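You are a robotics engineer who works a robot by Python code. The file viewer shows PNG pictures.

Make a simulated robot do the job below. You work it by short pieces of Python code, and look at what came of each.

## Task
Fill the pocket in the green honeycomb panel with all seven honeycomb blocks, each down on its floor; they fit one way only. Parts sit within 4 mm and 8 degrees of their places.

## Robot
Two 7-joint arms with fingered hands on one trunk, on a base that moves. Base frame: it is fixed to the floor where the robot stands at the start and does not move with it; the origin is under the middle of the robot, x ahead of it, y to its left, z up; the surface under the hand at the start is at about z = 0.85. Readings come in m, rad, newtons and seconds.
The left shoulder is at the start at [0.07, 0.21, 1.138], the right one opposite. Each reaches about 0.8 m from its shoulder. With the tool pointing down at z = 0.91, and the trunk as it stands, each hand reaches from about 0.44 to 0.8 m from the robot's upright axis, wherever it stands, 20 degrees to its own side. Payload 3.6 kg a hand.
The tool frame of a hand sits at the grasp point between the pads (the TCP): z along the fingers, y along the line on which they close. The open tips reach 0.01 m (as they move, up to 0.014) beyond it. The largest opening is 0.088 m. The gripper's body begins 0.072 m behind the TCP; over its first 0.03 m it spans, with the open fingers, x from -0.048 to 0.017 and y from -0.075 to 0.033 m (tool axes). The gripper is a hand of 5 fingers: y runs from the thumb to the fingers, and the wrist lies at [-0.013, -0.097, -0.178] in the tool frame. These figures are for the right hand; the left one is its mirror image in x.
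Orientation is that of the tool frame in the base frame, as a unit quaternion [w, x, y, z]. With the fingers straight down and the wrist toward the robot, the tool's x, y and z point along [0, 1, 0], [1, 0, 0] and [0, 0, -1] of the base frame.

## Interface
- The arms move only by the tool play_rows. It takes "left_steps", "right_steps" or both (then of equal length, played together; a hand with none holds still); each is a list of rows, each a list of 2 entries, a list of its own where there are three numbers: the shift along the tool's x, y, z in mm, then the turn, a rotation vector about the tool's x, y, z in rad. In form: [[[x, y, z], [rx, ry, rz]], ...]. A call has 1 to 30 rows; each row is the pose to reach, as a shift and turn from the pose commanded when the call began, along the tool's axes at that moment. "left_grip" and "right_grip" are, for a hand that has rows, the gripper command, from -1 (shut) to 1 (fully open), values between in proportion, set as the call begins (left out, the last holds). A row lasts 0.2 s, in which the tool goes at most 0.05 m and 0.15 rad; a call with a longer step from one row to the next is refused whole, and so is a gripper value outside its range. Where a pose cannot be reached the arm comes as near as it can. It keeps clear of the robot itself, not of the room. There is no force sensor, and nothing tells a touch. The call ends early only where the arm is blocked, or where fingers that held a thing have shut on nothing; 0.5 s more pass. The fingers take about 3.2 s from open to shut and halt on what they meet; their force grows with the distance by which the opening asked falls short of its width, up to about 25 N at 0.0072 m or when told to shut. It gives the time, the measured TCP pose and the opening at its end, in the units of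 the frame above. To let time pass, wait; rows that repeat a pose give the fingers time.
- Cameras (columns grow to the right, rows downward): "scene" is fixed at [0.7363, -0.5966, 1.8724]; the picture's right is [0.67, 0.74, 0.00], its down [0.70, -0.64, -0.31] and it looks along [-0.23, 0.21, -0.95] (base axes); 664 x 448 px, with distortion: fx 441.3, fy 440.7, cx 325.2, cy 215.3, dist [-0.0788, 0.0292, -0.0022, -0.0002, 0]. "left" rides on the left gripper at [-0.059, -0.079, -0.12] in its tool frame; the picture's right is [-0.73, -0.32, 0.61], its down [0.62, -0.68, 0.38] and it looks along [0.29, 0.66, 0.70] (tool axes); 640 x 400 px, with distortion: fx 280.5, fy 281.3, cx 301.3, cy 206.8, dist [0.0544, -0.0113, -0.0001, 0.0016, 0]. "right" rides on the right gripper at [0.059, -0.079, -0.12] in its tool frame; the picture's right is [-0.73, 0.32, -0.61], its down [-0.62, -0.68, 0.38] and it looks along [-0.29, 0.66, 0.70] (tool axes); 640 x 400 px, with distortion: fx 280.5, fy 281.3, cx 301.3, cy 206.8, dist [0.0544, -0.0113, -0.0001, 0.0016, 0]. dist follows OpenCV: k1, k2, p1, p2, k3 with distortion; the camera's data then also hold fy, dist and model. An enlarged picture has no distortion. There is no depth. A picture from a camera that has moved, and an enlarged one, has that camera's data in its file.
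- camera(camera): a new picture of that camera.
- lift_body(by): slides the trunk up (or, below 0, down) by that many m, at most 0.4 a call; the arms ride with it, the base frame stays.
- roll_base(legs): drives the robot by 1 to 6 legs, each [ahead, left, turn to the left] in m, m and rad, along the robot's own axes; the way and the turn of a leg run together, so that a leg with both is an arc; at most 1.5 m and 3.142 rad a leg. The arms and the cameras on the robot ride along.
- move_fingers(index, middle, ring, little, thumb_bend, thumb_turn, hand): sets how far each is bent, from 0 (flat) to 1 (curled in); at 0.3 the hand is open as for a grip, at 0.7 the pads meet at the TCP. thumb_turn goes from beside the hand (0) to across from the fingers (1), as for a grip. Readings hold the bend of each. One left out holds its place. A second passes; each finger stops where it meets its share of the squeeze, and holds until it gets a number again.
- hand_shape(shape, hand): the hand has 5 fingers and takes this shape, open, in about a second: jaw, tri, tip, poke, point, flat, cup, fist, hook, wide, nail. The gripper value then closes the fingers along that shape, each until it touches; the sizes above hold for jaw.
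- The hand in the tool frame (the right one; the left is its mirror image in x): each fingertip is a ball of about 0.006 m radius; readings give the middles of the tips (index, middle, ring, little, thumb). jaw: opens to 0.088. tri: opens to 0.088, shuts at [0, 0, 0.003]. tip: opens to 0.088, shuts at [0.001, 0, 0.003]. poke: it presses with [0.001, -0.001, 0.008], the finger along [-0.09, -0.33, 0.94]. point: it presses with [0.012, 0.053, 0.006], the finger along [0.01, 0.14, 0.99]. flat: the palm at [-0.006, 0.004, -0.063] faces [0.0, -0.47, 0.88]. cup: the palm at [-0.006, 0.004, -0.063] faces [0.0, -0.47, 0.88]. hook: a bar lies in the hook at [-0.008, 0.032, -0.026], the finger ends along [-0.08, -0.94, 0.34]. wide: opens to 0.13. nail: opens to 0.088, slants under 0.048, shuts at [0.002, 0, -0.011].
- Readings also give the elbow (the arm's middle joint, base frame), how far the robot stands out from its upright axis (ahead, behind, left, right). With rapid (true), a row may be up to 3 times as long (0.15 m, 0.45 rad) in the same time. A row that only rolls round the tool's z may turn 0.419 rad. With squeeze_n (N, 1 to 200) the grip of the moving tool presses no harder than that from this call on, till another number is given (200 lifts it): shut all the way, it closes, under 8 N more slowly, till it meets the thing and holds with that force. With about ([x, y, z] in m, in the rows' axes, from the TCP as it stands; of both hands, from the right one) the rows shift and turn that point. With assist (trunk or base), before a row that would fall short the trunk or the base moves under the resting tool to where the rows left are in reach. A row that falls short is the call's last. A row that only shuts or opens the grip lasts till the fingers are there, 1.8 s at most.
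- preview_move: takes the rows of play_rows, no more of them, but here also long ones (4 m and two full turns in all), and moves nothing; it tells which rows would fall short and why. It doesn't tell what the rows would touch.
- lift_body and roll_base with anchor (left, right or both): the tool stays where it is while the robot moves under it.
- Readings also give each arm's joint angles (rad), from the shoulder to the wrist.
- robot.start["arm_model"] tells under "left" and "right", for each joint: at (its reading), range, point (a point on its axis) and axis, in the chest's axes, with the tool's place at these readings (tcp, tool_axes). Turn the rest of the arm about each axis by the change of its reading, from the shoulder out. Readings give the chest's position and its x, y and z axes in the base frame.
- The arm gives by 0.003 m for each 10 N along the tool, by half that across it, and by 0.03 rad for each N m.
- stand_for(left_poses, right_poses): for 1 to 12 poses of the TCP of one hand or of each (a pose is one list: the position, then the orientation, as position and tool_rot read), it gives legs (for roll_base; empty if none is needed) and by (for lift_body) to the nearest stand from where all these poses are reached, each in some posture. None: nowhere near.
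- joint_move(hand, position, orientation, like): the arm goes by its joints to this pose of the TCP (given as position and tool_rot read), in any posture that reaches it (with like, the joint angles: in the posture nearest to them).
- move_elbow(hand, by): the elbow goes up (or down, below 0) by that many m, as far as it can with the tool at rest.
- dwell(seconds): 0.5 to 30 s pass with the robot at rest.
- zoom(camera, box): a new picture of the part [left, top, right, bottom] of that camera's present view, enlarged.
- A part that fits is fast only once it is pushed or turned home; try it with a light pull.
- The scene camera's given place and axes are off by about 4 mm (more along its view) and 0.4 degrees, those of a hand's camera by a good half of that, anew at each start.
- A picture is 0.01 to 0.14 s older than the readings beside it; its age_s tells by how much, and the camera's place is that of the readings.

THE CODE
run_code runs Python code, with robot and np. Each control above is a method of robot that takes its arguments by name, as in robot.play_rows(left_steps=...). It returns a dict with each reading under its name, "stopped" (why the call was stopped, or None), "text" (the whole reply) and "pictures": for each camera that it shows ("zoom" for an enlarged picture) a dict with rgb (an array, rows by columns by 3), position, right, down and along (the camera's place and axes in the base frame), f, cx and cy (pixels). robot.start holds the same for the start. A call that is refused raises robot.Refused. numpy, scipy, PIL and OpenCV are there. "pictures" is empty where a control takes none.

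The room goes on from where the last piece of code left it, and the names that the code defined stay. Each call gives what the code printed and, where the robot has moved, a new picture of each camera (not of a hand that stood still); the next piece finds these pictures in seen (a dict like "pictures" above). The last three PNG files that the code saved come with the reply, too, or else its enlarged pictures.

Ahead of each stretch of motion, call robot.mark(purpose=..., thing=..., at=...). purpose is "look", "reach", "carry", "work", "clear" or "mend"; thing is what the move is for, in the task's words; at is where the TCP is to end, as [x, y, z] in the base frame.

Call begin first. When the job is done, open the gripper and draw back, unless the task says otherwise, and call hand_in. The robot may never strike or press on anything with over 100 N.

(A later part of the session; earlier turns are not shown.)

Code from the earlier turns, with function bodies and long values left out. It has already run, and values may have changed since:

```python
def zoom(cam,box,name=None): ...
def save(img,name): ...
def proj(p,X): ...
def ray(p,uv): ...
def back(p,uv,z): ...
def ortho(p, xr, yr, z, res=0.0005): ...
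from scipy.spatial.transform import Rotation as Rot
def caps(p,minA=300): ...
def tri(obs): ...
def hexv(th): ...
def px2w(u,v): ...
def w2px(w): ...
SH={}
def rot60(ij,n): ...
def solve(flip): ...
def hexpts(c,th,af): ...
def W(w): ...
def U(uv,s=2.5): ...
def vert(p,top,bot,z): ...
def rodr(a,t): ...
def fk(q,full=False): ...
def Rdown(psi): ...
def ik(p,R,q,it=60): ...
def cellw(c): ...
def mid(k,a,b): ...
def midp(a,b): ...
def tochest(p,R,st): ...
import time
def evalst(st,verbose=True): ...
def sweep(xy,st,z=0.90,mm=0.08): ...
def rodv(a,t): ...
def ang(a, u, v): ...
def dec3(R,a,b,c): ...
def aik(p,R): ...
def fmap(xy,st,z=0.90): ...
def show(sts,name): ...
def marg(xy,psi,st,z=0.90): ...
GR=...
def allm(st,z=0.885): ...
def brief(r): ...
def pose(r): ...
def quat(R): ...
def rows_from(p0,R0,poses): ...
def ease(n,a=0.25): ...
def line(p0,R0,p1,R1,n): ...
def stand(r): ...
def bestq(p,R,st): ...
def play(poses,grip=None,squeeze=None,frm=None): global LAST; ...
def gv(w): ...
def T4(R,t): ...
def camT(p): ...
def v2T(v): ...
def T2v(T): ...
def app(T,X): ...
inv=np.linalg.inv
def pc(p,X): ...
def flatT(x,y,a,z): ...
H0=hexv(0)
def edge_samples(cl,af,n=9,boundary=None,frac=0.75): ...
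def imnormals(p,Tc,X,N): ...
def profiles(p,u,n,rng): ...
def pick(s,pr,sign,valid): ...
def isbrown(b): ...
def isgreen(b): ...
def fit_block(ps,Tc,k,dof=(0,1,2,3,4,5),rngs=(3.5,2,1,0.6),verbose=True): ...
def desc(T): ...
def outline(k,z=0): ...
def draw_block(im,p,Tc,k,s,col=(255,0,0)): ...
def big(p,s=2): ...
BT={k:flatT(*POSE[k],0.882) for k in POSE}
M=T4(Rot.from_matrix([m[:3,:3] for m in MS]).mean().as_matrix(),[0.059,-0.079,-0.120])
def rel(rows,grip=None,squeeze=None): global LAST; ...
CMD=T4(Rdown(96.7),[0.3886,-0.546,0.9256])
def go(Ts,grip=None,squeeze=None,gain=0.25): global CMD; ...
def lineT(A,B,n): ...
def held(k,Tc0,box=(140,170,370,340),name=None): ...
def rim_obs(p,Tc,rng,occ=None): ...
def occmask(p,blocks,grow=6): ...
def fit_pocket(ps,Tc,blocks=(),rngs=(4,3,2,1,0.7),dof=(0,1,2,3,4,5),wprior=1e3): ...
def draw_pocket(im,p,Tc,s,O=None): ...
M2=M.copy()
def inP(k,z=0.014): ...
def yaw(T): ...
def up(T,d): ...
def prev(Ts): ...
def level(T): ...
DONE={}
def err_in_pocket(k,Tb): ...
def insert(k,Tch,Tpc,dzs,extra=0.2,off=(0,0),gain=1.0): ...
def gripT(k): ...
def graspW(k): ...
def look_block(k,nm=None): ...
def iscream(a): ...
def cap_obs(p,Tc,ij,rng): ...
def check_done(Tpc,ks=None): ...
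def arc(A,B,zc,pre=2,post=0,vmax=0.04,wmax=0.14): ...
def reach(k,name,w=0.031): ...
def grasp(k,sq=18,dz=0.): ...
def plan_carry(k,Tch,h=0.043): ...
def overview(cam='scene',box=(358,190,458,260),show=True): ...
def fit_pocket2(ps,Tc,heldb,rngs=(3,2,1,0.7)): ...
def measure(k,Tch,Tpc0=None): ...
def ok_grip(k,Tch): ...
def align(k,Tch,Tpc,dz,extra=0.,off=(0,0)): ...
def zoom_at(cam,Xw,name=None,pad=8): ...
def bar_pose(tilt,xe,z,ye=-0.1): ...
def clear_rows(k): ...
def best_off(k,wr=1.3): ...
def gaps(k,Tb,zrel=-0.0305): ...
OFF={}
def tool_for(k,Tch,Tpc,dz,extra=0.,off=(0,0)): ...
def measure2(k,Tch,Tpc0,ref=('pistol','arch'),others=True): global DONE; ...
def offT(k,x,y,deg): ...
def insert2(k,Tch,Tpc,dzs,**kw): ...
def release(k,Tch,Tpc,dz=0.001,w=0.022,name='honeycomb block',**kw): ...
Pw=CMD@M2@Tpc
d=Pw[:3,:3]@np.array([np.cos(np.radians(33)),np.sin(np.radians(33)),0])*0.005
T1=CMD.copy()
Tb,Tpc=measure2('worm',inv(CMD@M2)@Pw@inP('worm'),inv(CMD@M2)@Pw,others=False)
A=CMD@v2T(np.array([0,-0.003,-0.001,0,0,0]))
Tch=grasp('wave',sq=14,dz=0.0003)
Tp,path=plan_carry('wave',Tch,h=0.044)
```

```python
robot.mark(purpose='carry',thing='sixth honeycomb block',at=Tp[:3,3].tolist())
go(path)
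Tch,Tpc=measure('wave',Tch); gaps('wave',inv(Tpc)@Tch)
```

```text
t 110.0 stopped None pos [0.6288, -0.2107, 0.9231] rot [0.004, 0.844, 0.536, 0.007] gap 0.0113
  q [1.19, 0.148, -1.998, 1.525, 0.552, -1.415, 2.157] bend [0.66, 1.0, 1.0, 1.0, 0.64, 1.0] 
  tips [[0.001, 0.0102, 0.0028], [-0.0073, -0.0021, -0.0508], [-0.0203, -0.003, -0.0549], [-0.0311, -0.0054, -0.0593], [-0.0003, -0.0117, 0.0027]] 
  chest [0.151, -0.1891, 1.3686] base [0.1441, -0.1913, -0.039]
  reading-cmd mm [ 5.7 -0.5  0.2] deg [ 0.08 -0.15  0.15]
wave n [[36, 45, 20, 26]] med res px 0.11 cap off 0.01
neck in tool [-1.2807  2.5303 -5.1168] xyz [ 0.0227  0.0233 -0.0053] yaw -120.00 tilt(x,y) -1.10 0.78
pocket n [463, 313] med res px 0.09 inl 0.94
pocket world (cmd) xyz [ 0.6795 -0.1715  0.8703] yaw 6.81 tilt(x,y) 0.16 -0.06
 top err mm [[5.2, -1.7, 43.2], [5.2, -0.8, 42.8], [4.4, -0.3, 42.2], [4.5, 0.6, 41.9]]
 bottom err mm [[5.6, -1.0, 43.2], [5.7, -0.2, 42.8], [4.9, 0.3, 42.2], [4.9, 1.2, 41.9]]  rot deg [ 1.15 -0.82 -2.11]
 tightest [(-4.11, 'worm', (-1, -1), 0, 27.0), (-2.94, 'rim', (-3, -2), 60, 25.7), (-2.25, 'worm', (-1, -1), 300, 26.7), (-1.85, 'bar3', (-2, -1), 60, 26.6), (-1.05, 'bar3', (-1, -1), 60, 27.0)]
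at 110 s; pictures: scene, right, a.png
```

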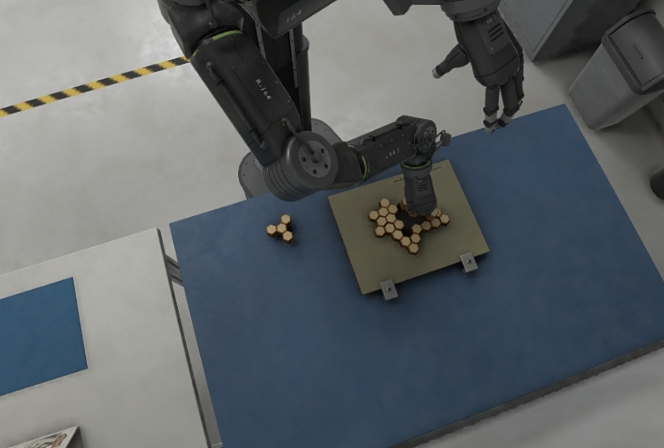

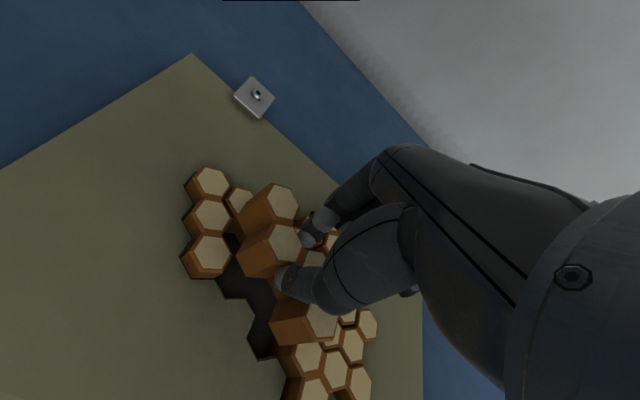

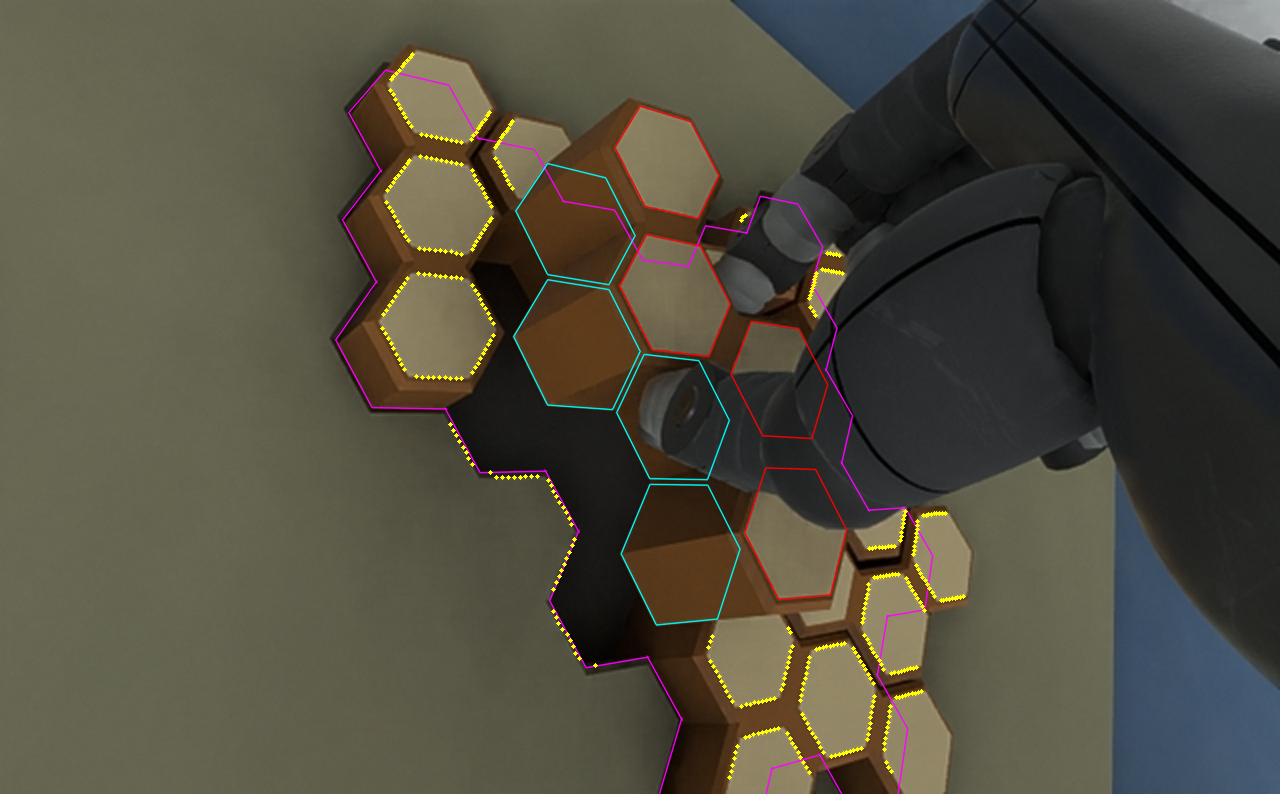

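```python
Pw=CMD@M2@Tpc; Pe=Pw.copy(); Pe[0,3]+=0.002
Tpe=inv(CMD@M2)@Pe
T1=tool_for('wave',Tch,Tpe,0.0335); T2=tool_for('wave',Tch,Tpe,0)
if prev(lineT(CMD,T1,3)+lineT(T1,T2,4)):
    go(lineT(CMD,T1,3)); Tch,Tpc=measure('wave',Tch,inv(CMD@M2)@Pe); gaps('wave',inv(Tpc)@Tch)
```

```text
every row is in reach
t 111.2 stopped None pos [0.6237, -0.212, 0.9149] rot [0.006, 0.832, 0.554, -0.003] gap 0.0109
  q [1.18, 0.15, -2.014, 1.52, 0.541, -1.389, 2.122] bend [0.65, 1.0, 1.0, 1.0, 0.64, 1.0] 
  tips [[0.0001, 0.0112, 0.0043], [-0.0073, -0.0021, -0.0508], [-0.0203, -0.003, -0.0549], [-0.0311, -0.0054, -0.0593], [0.0012, -0.0115, 0.002]] 
  chest [0.1508, -0.1889, 1.3686] base [0.1441, -0.1912, -0.039]
  reading-cmd mm [ 2.7 -1.   1.1] deg [ 0.49  0.04 -0.07]
wave n [[36, 45, 20, 22]] med res px 0.12 cap off -0.00
neck in tool [-1.3164  3.3297 -4.9108] xyz [ 0.0225  0.0244 -0.004 ] yaw -119.41 tilt(x,y) -0.80 3.48
pocket n [450, 300] med res px 0.10 inl 0.92
pocket world (cmd) xyz [ 0.6822 -0.1714  0.8698] yaw 6.84 tilt(x,y) -0.10 0.32
 top err mm [[0.8, -1.6, 32.7], [0.8, -1.5, 33.8], [0.8, -1.5, 33.8], [0.8, -1.5, 35.0]]
 bottom err mm [[-0.7, -0.8, 32.7], [-0.7, -0.7, 33.8], [-0.7, -0.7, 33.9], [-0.7, -0.7, 35.0]]  rot deg [ 1.48  2.71 -0.12]
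 tightest [(0.11, 'rim', (-3, -2), 180, 18.9), (0.12, 'rim', (-2, -1), 180, 17.7), (0.75, 'pistol', (-3, -2), 240, 18.2), (1.03, 'rim', (-3, -2), 120, 19.2), (1.05, 'rim', (-2, -2), 120, 18.1)]
at 111 s; pictures: scene, right, a.png
```

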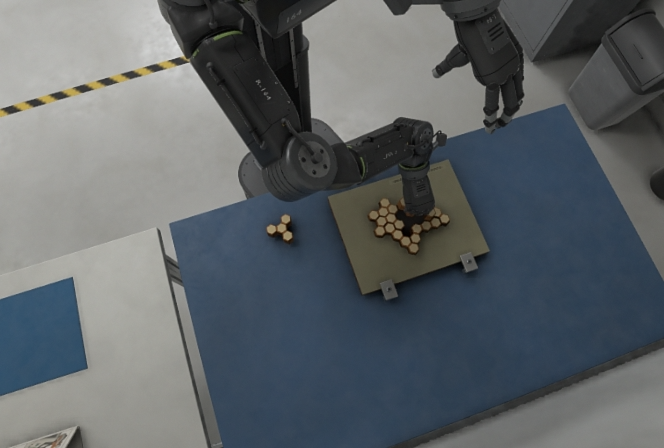

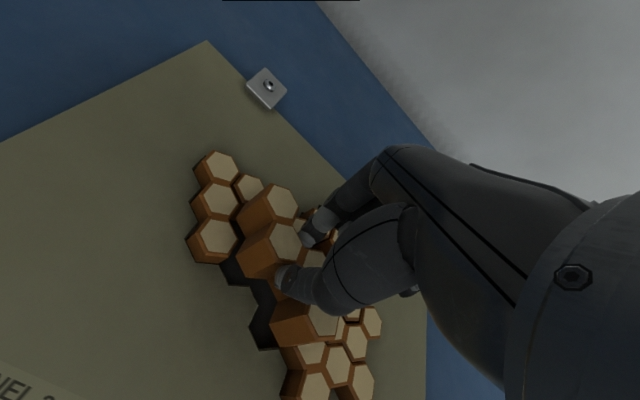

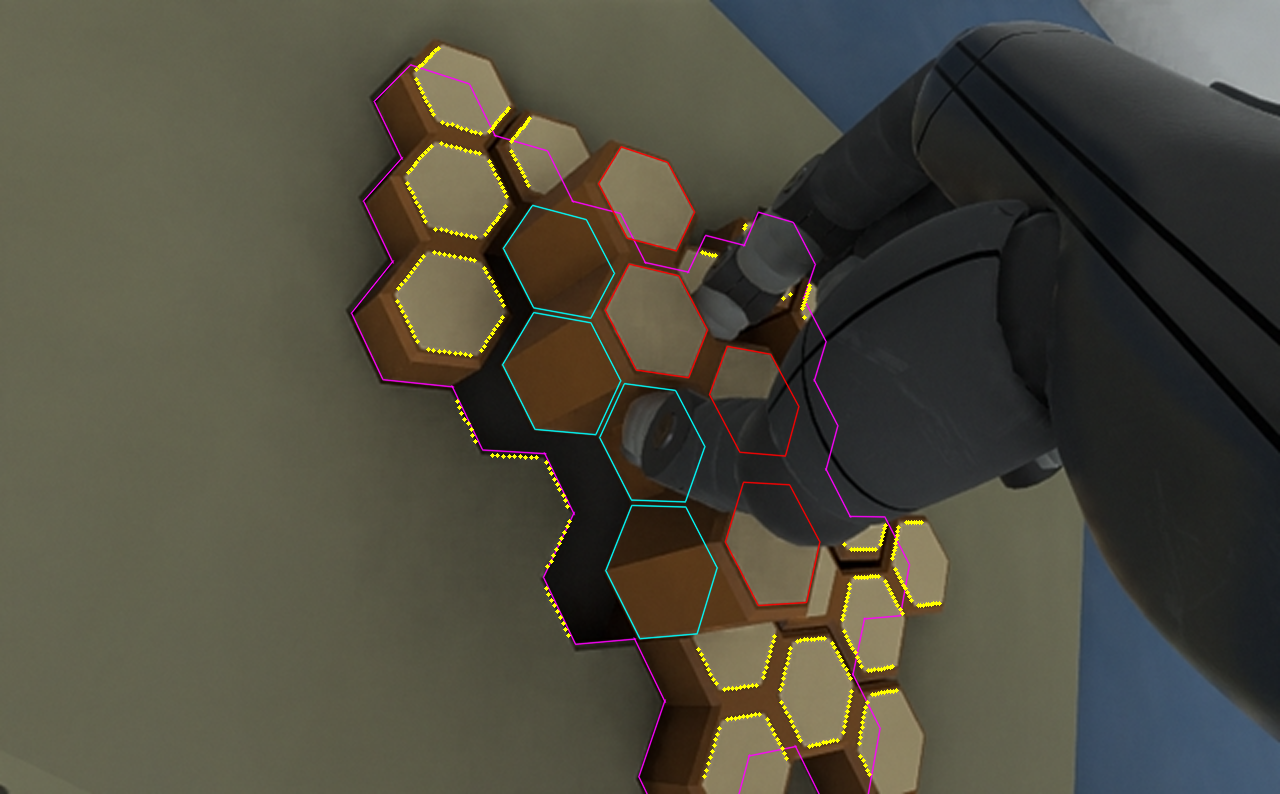

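```python
OFF['wave']=offT('wave',0.6,-0.8,0.2)
Pw=CMD@M2@Tpc; T1=tool_for('wave',Tch,Tpc,0.020)
go(lineT(CMD,T1,5)); Tch,Tpc=measure('wave',Tch,inv(CMD@M2)@Pw); gaps('wave',inv(Tpc)@Tch)
```

```text
t 112.9 stopped None pos [0.6216, -0.2114, 0.9023] rot [0.032, 0.833, 0.553, 0.012] gap 0.0112
  q [1.143, 0.12, -2.044, 1.487, 0.469, -1.417, 2.168] bend [0.67, 1.0, 1.0, 1.0, 0.65, 1.0] 
  tips [[0.0051, 0.0105, 0.003], [-0.0073, -0.0021, -0.0508], [-0.0203, -0.003, -0.0549], [-0.0311, -0.0054, -0.0593], [0.003, -0.0117, 0.0027]] 
  chest [0.1509, -0.1895, 1.3686] base [0.1441, -0.1913, -0.039]
  reading-cmd mm [ 0.7 -0.9  2.3] deg [ 0.12 -0.18 -0.53]
wave n [[37, 49, 20, 30]] med res px 0.08 cap off -0.00
neck in tool [ 0.7596  2.6391 -5.2164] xyz [ 0.0245  0.0237 -0.0034] yaw -119.28 tilt(x,y) 4.13 0.32
pocket n [445, 279] med res px 0.29 inl 0.78
pocket world (cmd) xyz [ 0.6842 -0.1707  0.8693] yaw 7.03 tilt(x,y) 0.44 -0.15
 top err mm [[-1.4, 1.3, 19.7], [-1.4, 1.3, 19.4], [-1.5, 1.4, 21.5], [-1.5, 1.5, 21.2]]
 bottom err mm [[-1.0, -2.3, 19.9], [-1.0, -2.3, 19.6], [-1.1, -2.1, 21.7], [-1.1, -2.1, 21.4]]  rot deg [-6.38 -0.82 -0.14]
 tightest [(-0.45, 'pistol', (-3, -2), 240, 6.4), (-0.34, 'rim', (-3, -2), 180, 5.4), (-0.28, 'rim', (-2, -1), 180, 3.6), (0.42, 'worm', (-1, -1), 300, 4.4), (1.89, 'rim', (-3, -2), 120, 3.9)]
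at 113 s; pictures: scene, right, a.png
```

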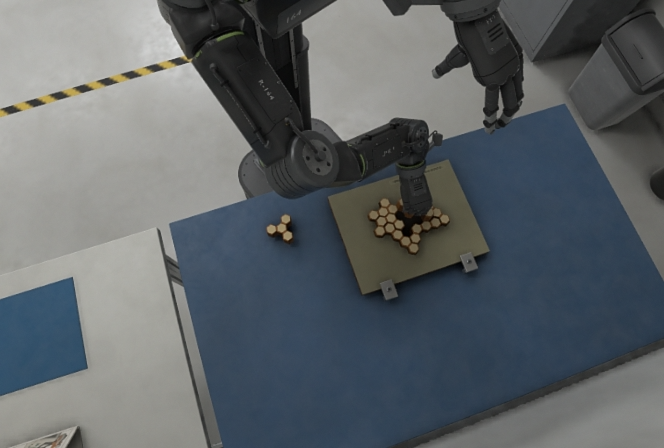

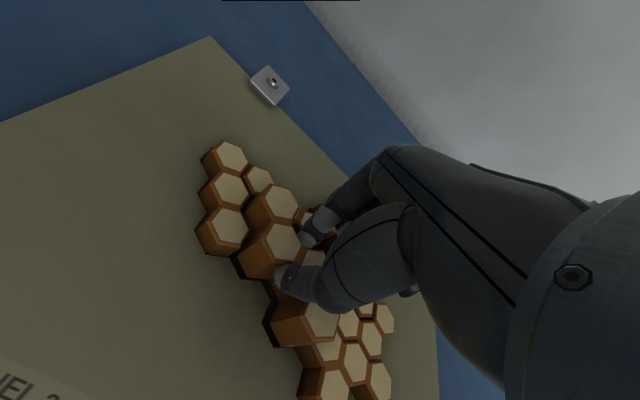

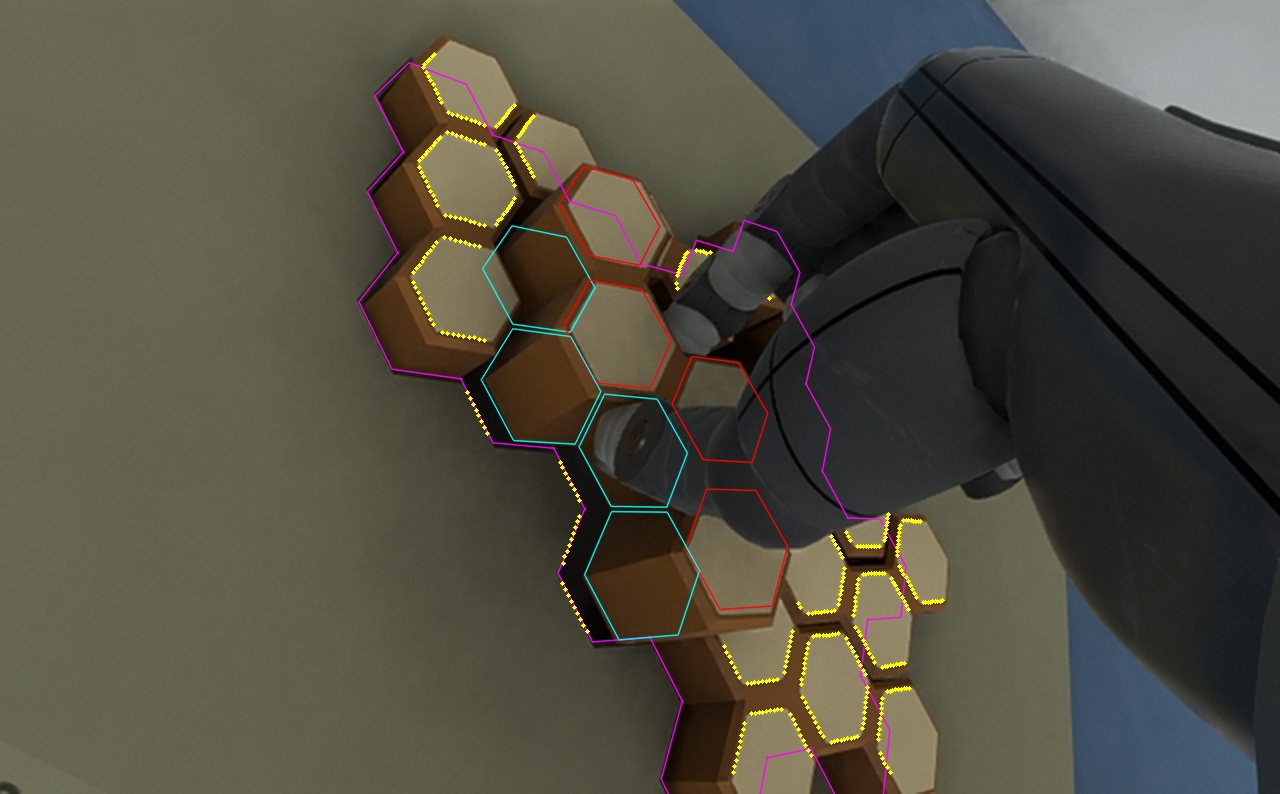

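```python
for i in range(3):
    time.sleep(0.3); p,T=held('wave',Tch)
Tch,Tpc=measure2('wave',T,Tpc,ref=('pistol','arch','bar3'))
```

```text
wave n [[36, 49, 19, 32]] med res px 0.08 cap off -0.00
neck in tool [-0.3725  2.4678 -5.2834] xyz [ 0.0229  0.024  -0.0038] yaw -118.10 tilt(x,y) 3.45 0.16
wave n [[36, 49, 19, 31]] med res px 0.08 cap off -0.00
neck in tool [-0.3729  2.4672 -5.2849] xyz [ 0.0229  0.024  -0.0038] yaw -118.11 tilt(x,y) 3.44 0.16
wave n [[36, 49, 19, 31]] med res px 0.08 cap off -0.00
neck in tool [-0.3735  2.468  -5.2842] xyz [ 0.0229  0.024  -0.0038] yaw -118.11 tilt(x,y) 3.44 0.16
wave n [[36, 49, 19, 31]] med res px 0.08 cap off -0.00
neck in tool [-0.3729  2.4684 -5.283 ] xyz [ 0.0229  0.024  -0.0038] yaw -118.11 tilt(x,y) 3.44 0.16
pocket n [397, 241] med res px 0.22 inl 0.90
pocket world (cmd) xyz [ 0.6847 -0.1716  0.8691] yaw 6.85 tilt(x,y) 0.19 -0.07
 top err mm [[-2.0, 0.6, 20.5], [-2.0, 1.0, 20.0], [-2.4, 1.4, 21.8], [-2.4, 1.8, 21.3]]
 bottom err mm [[-1.4, -2.6, 20.7], [-1.4, -2.2, 20.2], [-1.8, -1.8, 22.0], [-1.8, -1.4, 21.5]]  rot deg [-5.73 -1.12 -1.12]
 tightest [(-1.24, 'rim', (-3, -2), 180, 5.4), (-0.83, 'rim', (-2, -1), 180, 4.1), (-0.4, 'pistol', (-3, -2), 240, 6.4), (0.23, 'worm', (-1, -1), 300, 5.1), (0.82, 'rim', (-3, -2), 120, 4.1)]
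at 113 s; pictures: a.png
```

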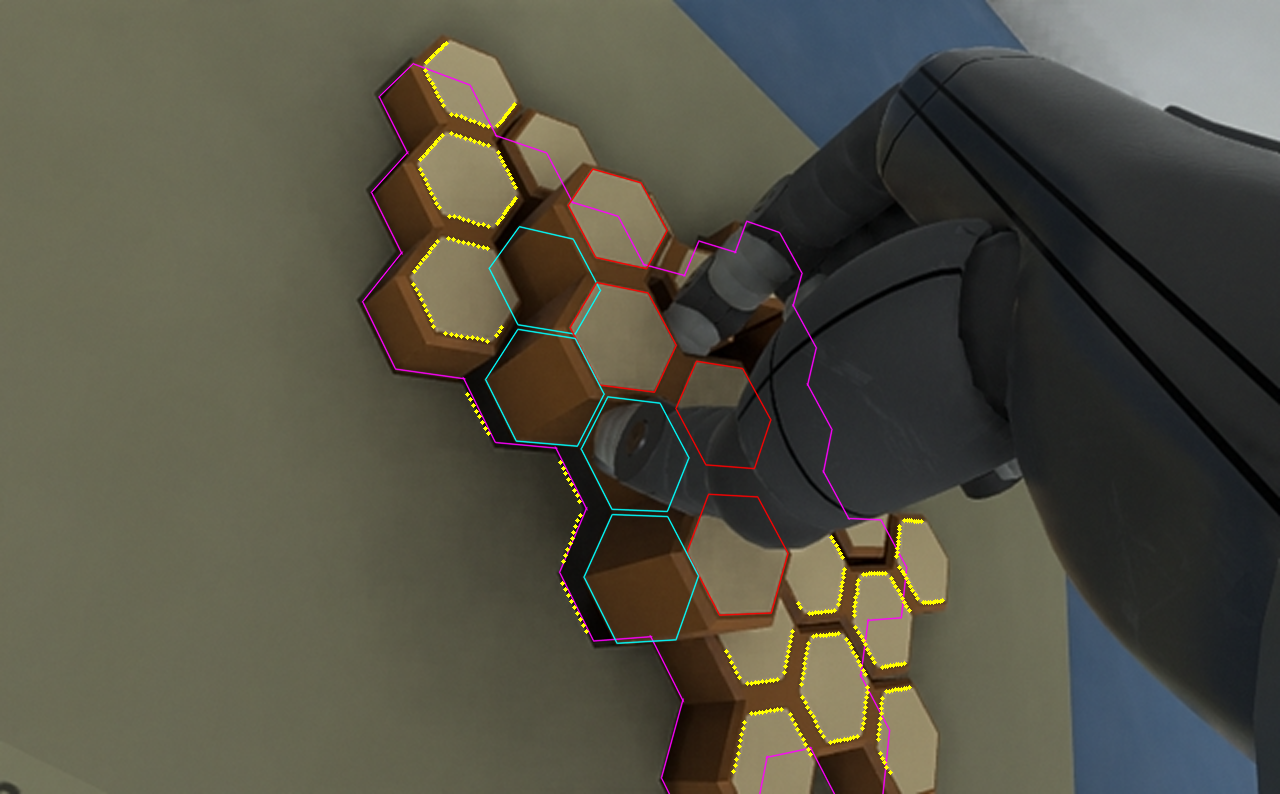

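```python
Tch,Tpc=measure2('wave',Tch,Tpc,ref=('pistol','arch','bar4','worm'))
q=zoom('left',(400,280,550,385)); save(big(q),'b.png')
```

```text
wave n [[36, 49, 19, 31]] med res px 0.08 cap off -0.00
neck in tool [-0.372   2.4663 -5.2857] xyz [ 0.0229  0.024  -0.0038] yaw -118.10 tilt(x,y) 3.44 0.17
pocket n [326, 197] med res px 0.18 inl 0.91
pocket world (cmd) xyz [ 0.6844 -0.1716  0.8688] yaw 6.99 tilt(x,y) 0.19 0.07
 top err mm [[-1.8, 0.5, 20.8], [-1.8, 1.0, 20.3], [-2.3, 1.4, 22.1], [-2.3, 1.9, 21.6]]
 bottom err mm [[-1.2, -2.6, 21.0], [-1.2, -2.1, 20.5], [-1.7, -1.8, 22.3], [-1.7, -1.3, 21.8]]  rot deg [-5.59 -1.13 -1.26]
bar3 144
 top err mm [[-0.1, 0.3, -0.4], [-0.1, 0.0, -0.2], [-0.1, -0.2, -0.1]]
 bottom err mm [[0.1, -0.1, -0.4], [0.1, -0.3, -0.2], [0.1, -0.5, -0.1]]  rot deg [-0.55 -0.4  -0.5 ]
 tightest [(-1.12, 'rim', (-3, -2), 180, 5.6), (-0.66, 'rim', (-2, -1), 180, 4.4), (-0.23, 'pistol', (-3, -2), 240, 6.6), (0.11, 'worm', (-1, -1), 300, 5.4), (0.75, 'rim', (-3, -2), 120, 4.3)]
at 113 s; pictures: a.png, b.png
```

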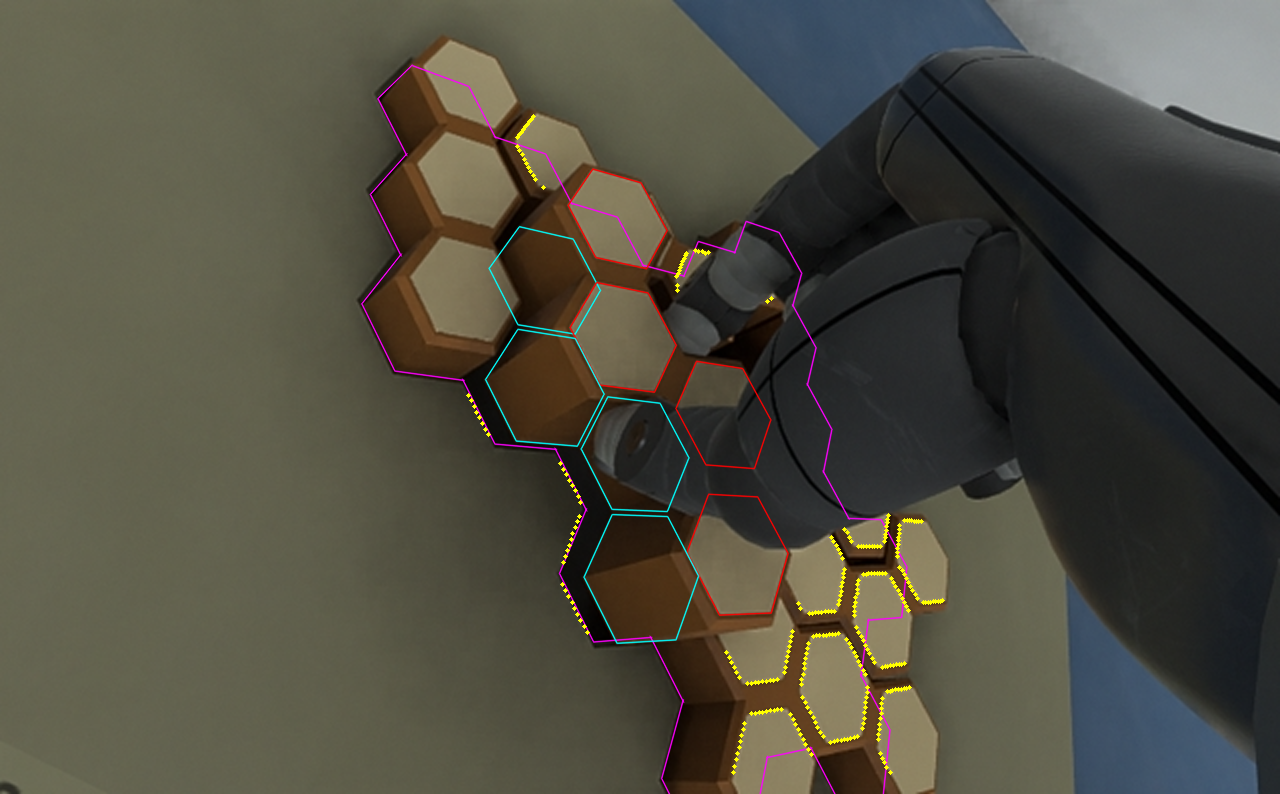

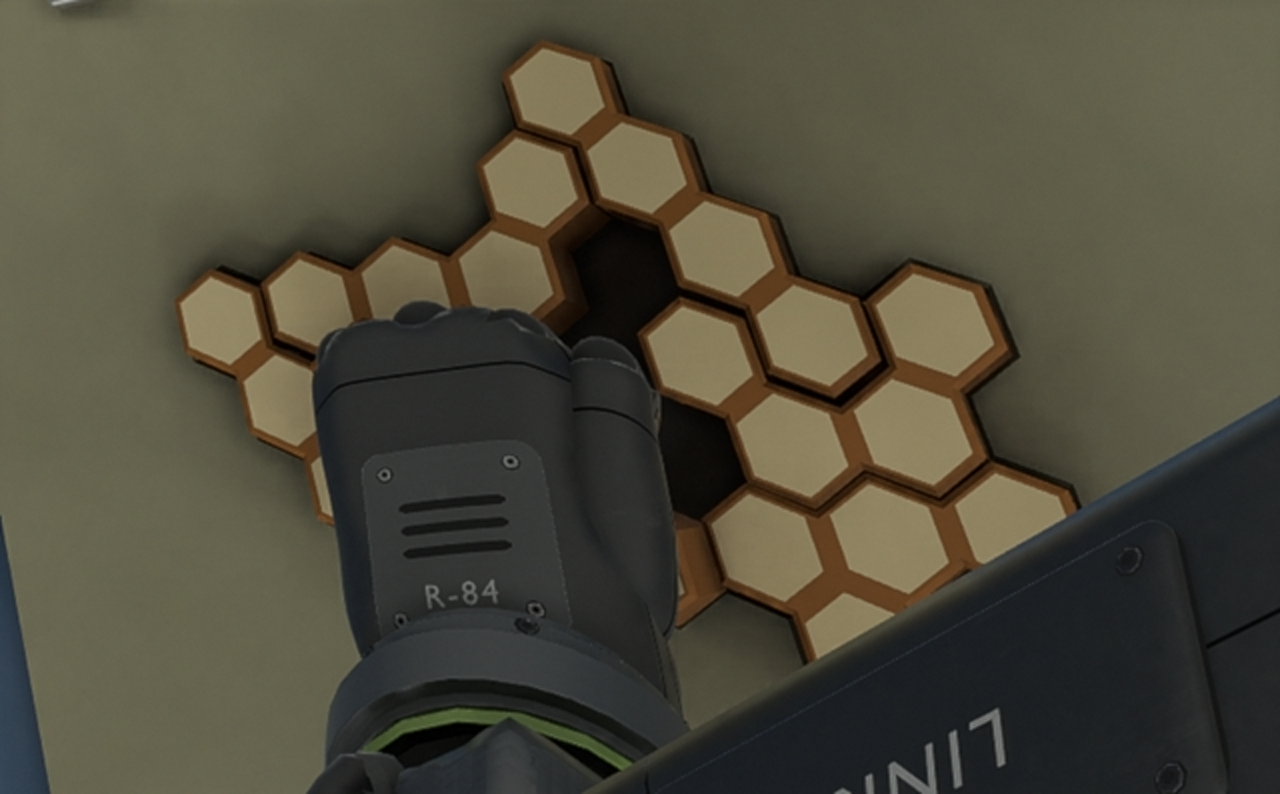

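```python
DONE['bar3']=flatT(-0.0002,0.0,0,0)@inP('bar3')
def blend(k,Tch,w=0.4,nom=(-1.3,2.9,-5.1),tilt=(-0.5,1.6)):
    a,b=GR[k][0]; N=T4(np.eye(3),np.r_[(SH[k][a]+SH[k][b])/2@H0,0])
    A=M@Tch@N; Bn=gripT(k)@N; Bn[:3,3]=np.array(nom)*1e-3; Bn[:3,:3]=Rot.from_rotvec(np.radians([tilt[1],-tilt[0],0])).as_matrix()@Bn[:3,:3]
    out=inv(M)@A@v2T(T2v(inv(A)@Bn)*w)@inv(N); print('blend',desc(M@out)); return out
Tm=blend('wave',Tch)
Pw=CMD@M2@Tpc; OFF['wave']=offT('wave',0.3,-0.6,0.1); T1=tool_for('wave',Tm,Tpc,0.0195); print((T1-CMD)[:3,3],np.degrees(T2v(inv(CMD)@T1)[3:]))
go(lineT(CMD,T1,3)); Tch,Tpc=measure2('wave',Tm,inv(CMD@M2)@Pw,ref=('pistol','arch','bar4','worm'))
```

```text
blend xyz [ 0.0228  0.0239 -0.0042] yaw -118.87 tilt(x,y) 1.86 0.73
[ 0.0024 -0.0008 -0.0017] [ 3.1222  2.7993 -0.4366]
t 114.0 stopped None pos [0.6248, -0.2099, 0.9001] rot [-0.004, 0.827, 0.562, 0.017] gap 0.0098
  q [1.145, 0.162, -2.021, 1.501, 0.476, -1.332, 2.149] bend [0.66, 1.0, 1.0, 1.0, 0.65, 1.0] 
  tips [[0.0007, 0.0099, 0.003], [-0.0073, -0.0021, -0.0508], [-0.0203, -0.003, -0.0549], [-0.0311, -0.0054, -0.0593], [0.0001, -0.0133, 0.0029]] 
  chest [0.1508, -0.189, 1.3686] base [0.1441, -0.1912, -0.039]
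  reading-cmd mm [1.5 1.4 1.8] deg [ 0.09 -0.19  0.2 ]
wave n [[39, 49, 20, 32]] med res px 0.07 cap off 0.00
neck in tool [-0.2032  2.2006 -4.7107] xyz [ 0.0238  0.0228 -0.0021] yaw -120.37 tilt(x,y) 6.18 0.10
pocket n [331, 202] med res px 0.17 inl 0.89
pocket world (cmd) xyz [ 0.6842 -0.1731  0.8685] yaw 6.67 tilt(x,y) 0.14 0.10
 top err mm [[0.4, 2.2, 17.7], [0.4, 1.4, 18.4], [1.2, 1.0, 20.2], [1.2, 0.2, 20.9]]
 bottom err mm [[-0.5, -0.1, 17.8], [-0.5, -0.9, 18.5], [0.3, -1.2, 20.3], [0.3, -2.1, 21.0]]  rot deg [-4.05  1.64  2.01]
bar3 144
 top err mm [[-0.4, 0.6, 0.0], [-0.4, 0.4, 0.2], [-0.4, 0.2, 0.3]]
 bottom err mm [[-0.2, 0.4, 0.1], [-0.2, 0.3, 0.2], [-0.2, 0.1, 0.3]]  rot deg [-0.25 -0.29 -0.47]
 tightest [(0.01, 'pistol', (-3, -2), 240, 5.4), (0.09, 'rim', (-2, -1), 180, 1.9), (0.65, 'bar3', (-1, -1), 120, 0.3), (0.88, 'rim', (-3, -2), 180, 4.4), (0.91, 'bar3', (-1, -1), 60, 0.4)]
at 114 s; pictures: scene, right, a.png
```

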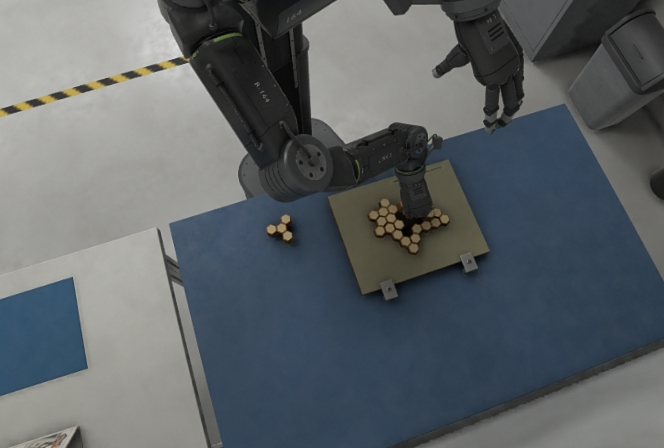

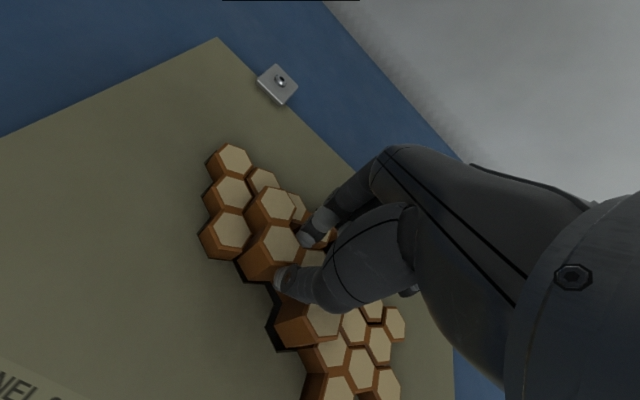

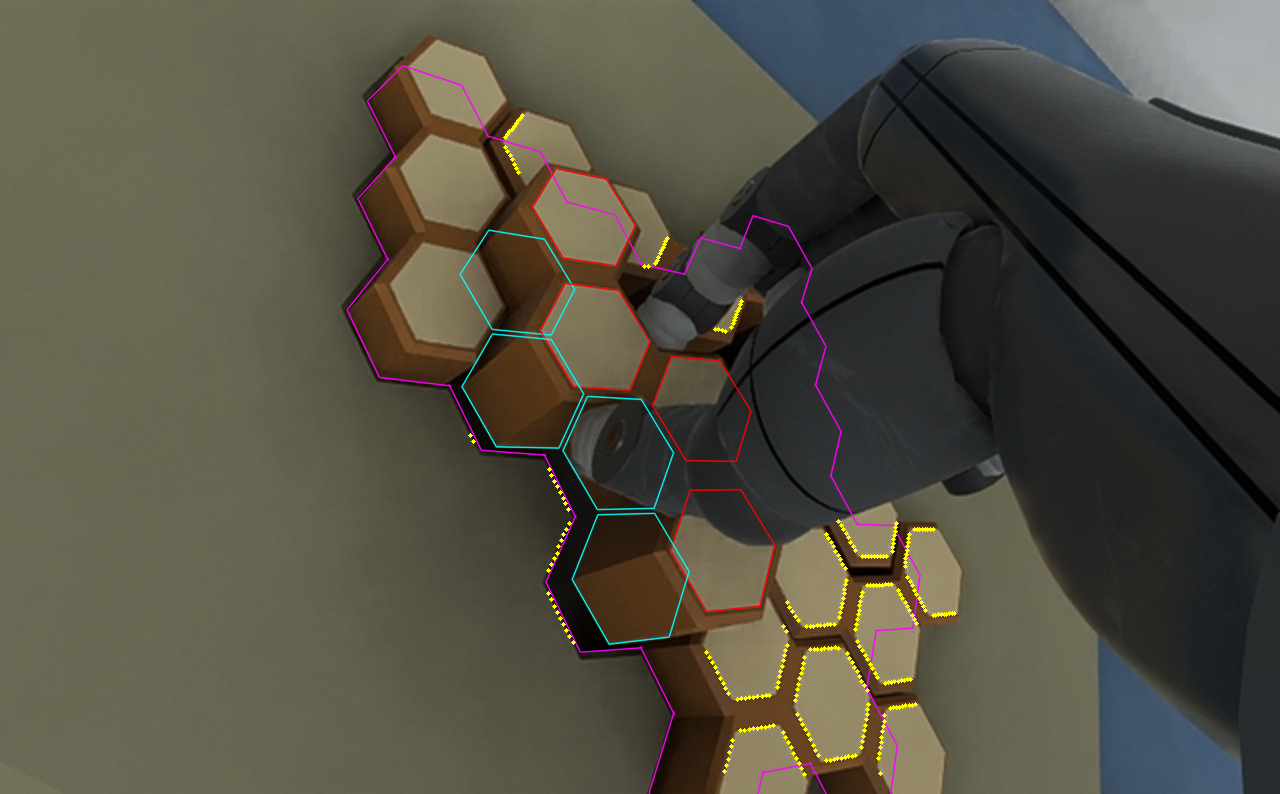

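```python
Tm=blend('wave',Tch,0.3)
Pw=CMD@M2@Tpc; OFF['wave']=offT('wave',0.6,-0.4,1.0); T1=tool_for('wave',Tm,Tpc,0.0172); print((T1-CMD)[:3,3],np.degrees(T2v(inv(CMD)@T1)[3:]))
go(lineT(CMD,T1,2)+[tool_for('wave',Tm,Tpc,d) for d in (0.0148,0.012,0.010)]); Tch,Tpc=measure2('wave',Tm,inv(CMD@M2)@Pw,ref=('pistol','arch','bar4','worm'))
```

```text
blend xyz [ 0.0235  0.023  -0.0029] yaw -120.29 tilt(x,y) 4.18 0.56
[-0.     -0.0011 -0.0022] [0.0613 2.3127 0.8999]
t 115.4 stopped None pos [0.626, -0.2125, 0.8913] rot [-0.016, 0.831, 0.554, 0.031] gap 0.0098
  q [1.119, 0.178, -2.019, 1.489, 0.436, -1.3, 2.183] bend [0.66, 1.0, 1.0, 1.0, 0.65, 1.0] 
  tips [[0.0007, 0.0099, 0.003], [-0.0073, -0.0021, -0.0508], [-0.0203, -0.003, -0.0549], [-0.0311, -0.0054, -0.0593], [0.0001, -0.0133, 0.0029]] 
  chest [0.1508, -0.1889, 1.3686] base [0.1441, -0.1912, -0.039]
  reading-cmd mm [ 2.7 -0.1  2.4] deg [-0.05  0.05  0.08]
wave n [[41, 49, 20, 32]] med res px 0.09 cap off -0.01
neck in tool [-0.3212  2.2166 -4.7574] xyz [ 0.0237  0.0229 -0.0025] yaw -120.21 tilt(x,y) 5.19 0.19
pocket n [320, 185] med res px 0.17 inl 1.00
pocket world (cmd) xyz [ 0.6838 -0.1721  0.8686] yaw 6.64 tilt(x,y) 0.22 -0.04
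 top err mm [[0.6, -0.7, 9.6], [0.6, -1.1, 9.7], [0.9, -1.3, 10.1], [0.9, -1.7, 10.2]]
 bottom err mm [[0.5, -1.3, 9.6], [0.5, -1.8, 9.7], [0.9, -1.9, 10.1], [0.9, -2.4, 10.2]]  rot deg [-1.21  0.12  0.96]
bar3 144
 top err mm [[-0.5, 0.7, 0.2], [-0.5, 0.6, 0.4], [-0.5, 0.4, 0.6]]
 bottom err mm [[-0.3, 0.5, 0.2], [-0.3, 0.4, 0.4], [-0.3, 0.2, 0.6]]  rot deg [-0.38 -0.43 -0.41]
 tightest [(0.04, 'pistol', (-3, -2), 240, -6.1), (0.22, 'worm', (-1, -1), 300, -6.6), (1.12, 'worm', (-1, -1), 0, -6.8), (1.17, 'rim', (-2, -1), 180, -6.9), (1.53, 'rim', (-3, -2), 180, -6.4)]
at 115 s; pictures: scene, right, a.png
```

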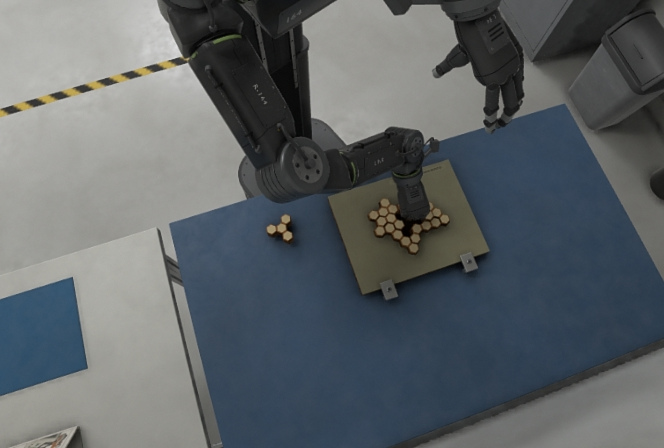

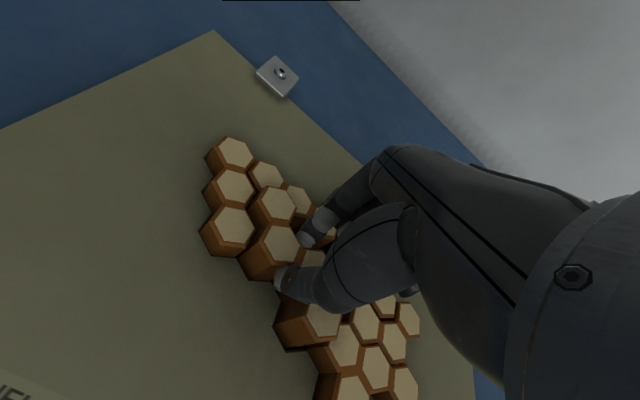

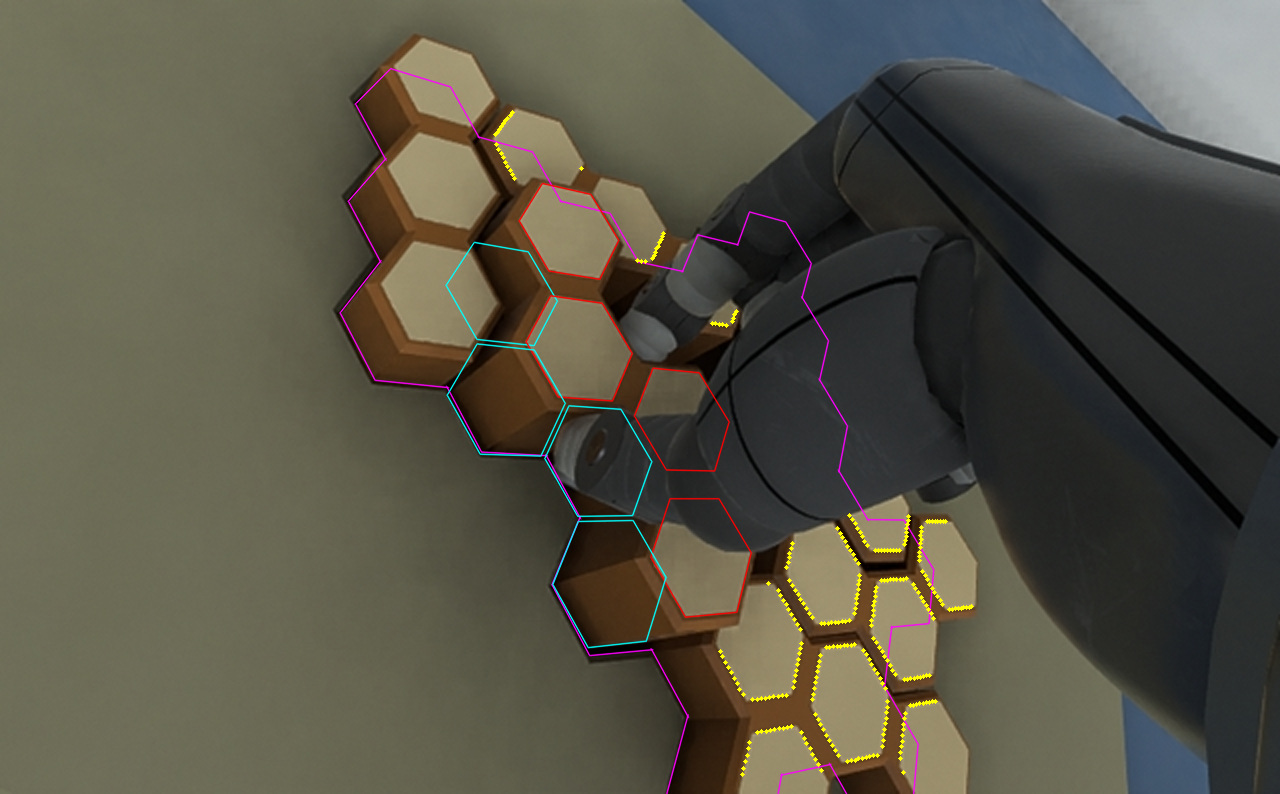

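```python
OFF['wave']=offT('wave',0.0,0.0,0.0)
Pw=CMD@M2@Tpc; go(lineT(CMD,tool_for('wave',Tch,Tpc,0.0003),3))
Tch,Tpc=measure2('wave',Tch,inv(CMD@M2)@Pw,ref=('pistol','arch','bar4','worm'),others=False)
```

```text
t 116.5 stopped None pos [0.6234, -0.2106, 0.8811] rot [-0.026, 0.836, 0.547, 0.037] gap 0.0099
  q [1.108, 0.168, -2.032, 1.459, 0.436, -1.269, 2.217] bend [0.66, 1.0, 1.0, 1.0, 0.65, 1.0] 
  tips [[0.0007, 0.0099, 0.003], [-0.0073, -0.0021, -0.0508], [-0.0203, -0.003, -0.0549], [-0.0311, -0.0054, -0.0593], [0.0001, -0.0133, 0.0029]] 
  chest [0.1503, -0.1881, 1.3672] base [0.1441, -0.1912, -0.039]
  reading-cmd mm [1.1 0.6 1.8] deg [0.09 0.11 0.09]
wave n [[54, 49, 20, 32]] med res px 0.10 cap off -0.01
neck in tool [-0.4229  2.3107 -4.8227] xyz [ 0.024   0.0225 -0.0025] yaw -121.36 tilt(x,y) 5.73 -0.37
pocket n [355, 211] med res px 0.15 inl 1.00
pocket world (cmd) xyz [ 0.6836 -0.1724  0.8685] yaw 6.71 tilt(x,y) 0.01 0.03
 top err mm [[0.1, 0.8, 0.5], [0.1, 0.4, 0.5], [0.5, 0.2, 0.7], [0.5, -0.3, 0.7]]
 bottom err mm [[0.1, 0.5, 0.5], [0.1, 0.0, 0.5], [0.5, -0.2, 0.7], [0.5, -0.7, 0.7]]  rot deg [-0.66  0.    1.07]
 tightest [(0.3, 'bar3', (-1, -1), 60, -16.1), (0.64, 'bar3', (-1, -1), 120, -16.2), (0.68, 'bar3', (-2, -1), 60, -16.1), (0.68, 'rim', (-2, -1), 120, -16.2), (0.77, 'rim', (-2, -1), 180, -16.1)]
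at 116 s; pictures: scene, right, a.png
```

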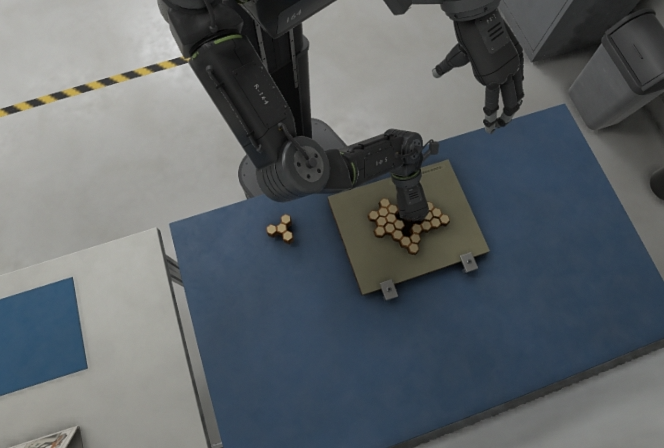

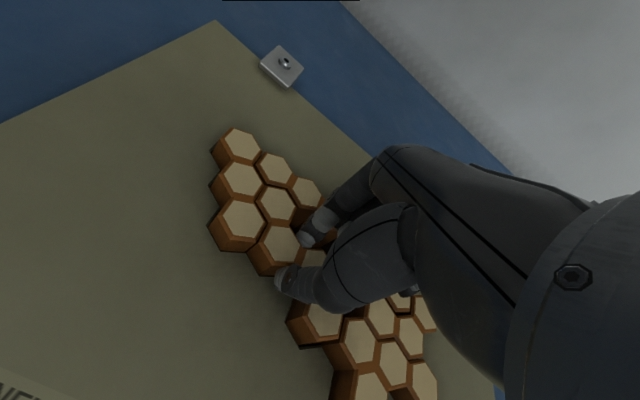

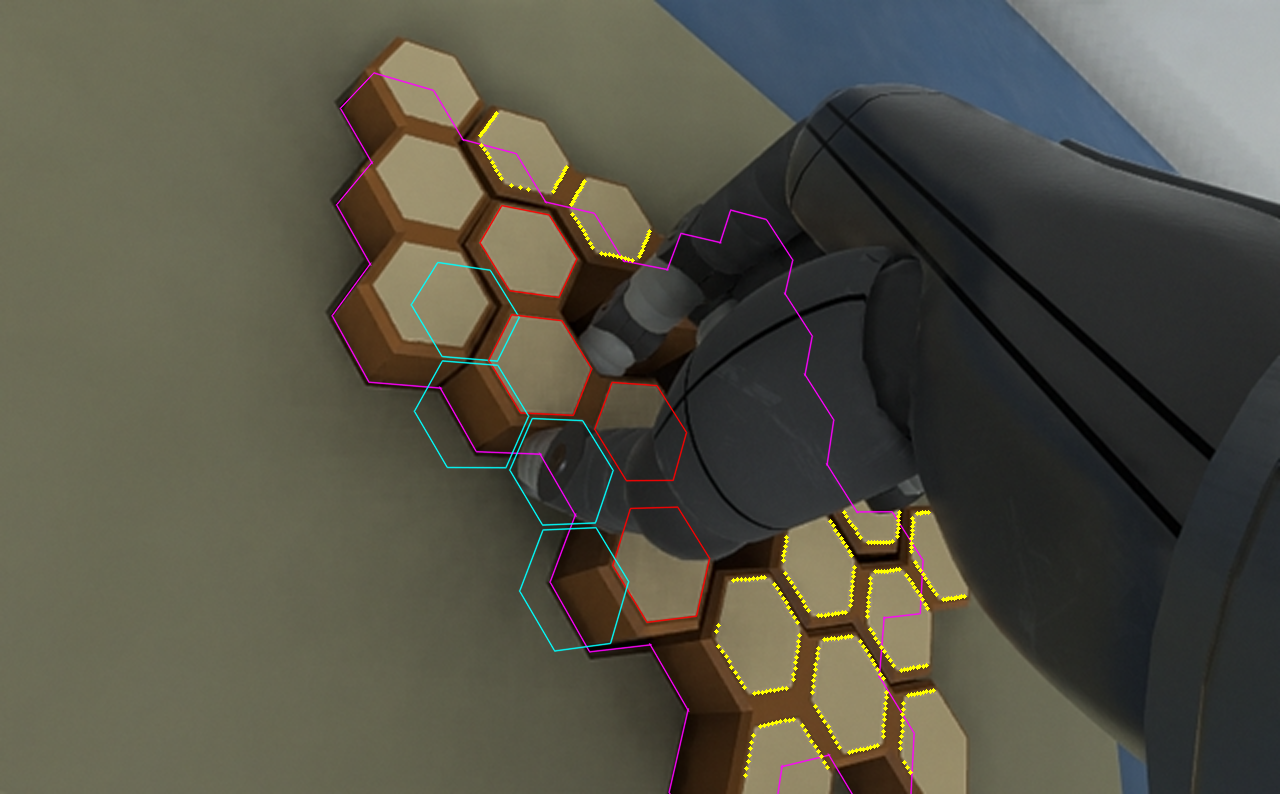

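```python
Tb,Tpc=release('wave',Tch,Tpc,dz=0.0002,w=0.021,name='sixth honeycomb block',ref=('pistol','arch','bar4','worm'),others=False)
best_off('prop');
```

```text
t 117.8 stopped None pos [0.6231, -0.2107, 0.8811] rot [-0.026, 0.836, 0.547, 0.037] gap 0.0222
  q [1.108, 0.169, -2.032, 1.461, 0.435, -1.271, 2.217] bend [0.61, 1.0, 1.0, 1.0, 0.6, 1.0] 
  tips [[0.0001, 0.0164, 0.0025], [-0.0073, -0.0021, -0.0508], [-0.0203, -0.003, -0.0549], [-0.0311, -0.0054, -0.0593], [0.0002, -0.0191, 0.0024]] 
  chest [0.1505, -0.1882, 1.3672] base [0.1441, -0.1912, -0.039]
  reading-cmd mm [0.8 0.5 2. ] deg [0.09 0.11 0.09]
wave n [[54, 48, 26, 22]] med res px 0.09 cap off -0.01
neck in tool [-0.6476  3.2362 -4.5676] xyz [ 0.0236  0.0237 -0.0025] yaw -120.77 tilt(x,y) 5.26 -0.53
pocket n [334, 198] med res px 0.14 inl 1.00
pocket world (cmd) xyz [ 0.6839 -0.1723  0.8685] yaw 6.72 tilt(x,y) -0.06 0.04
 top err mm [[0.6, -0.2, 0.3], [0.6, -0.4, 0.2], [0.7, -0.5, 0.2], [0.7, -0.7, 0.1]]
 bottom err mm [[0.7, -0.4, 0.3], [0.7, -0.6, 0.2], [0.9, -0.7, 0.2], [0.9, -0.9, 0.1]]  rot deg [-0.32 -0.31  0.44]
 tightest [(0.84, 'bar3', (-1, -1), 60, -16.2), (0.95, 'worm', (-1, -1), 300, -16.1), (0.97, 'worm', (-1, -1), 0, -16.1), (1.0, 'bar3', (-2, -1), 60, -16.3), (1.01, 'rim', (-3, -2), 60, -16.4)]
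prop best off mm [-0.08  0.13] deg 0.44 clear 0.02
at 118 s; pictures: scene, right, a.png
```

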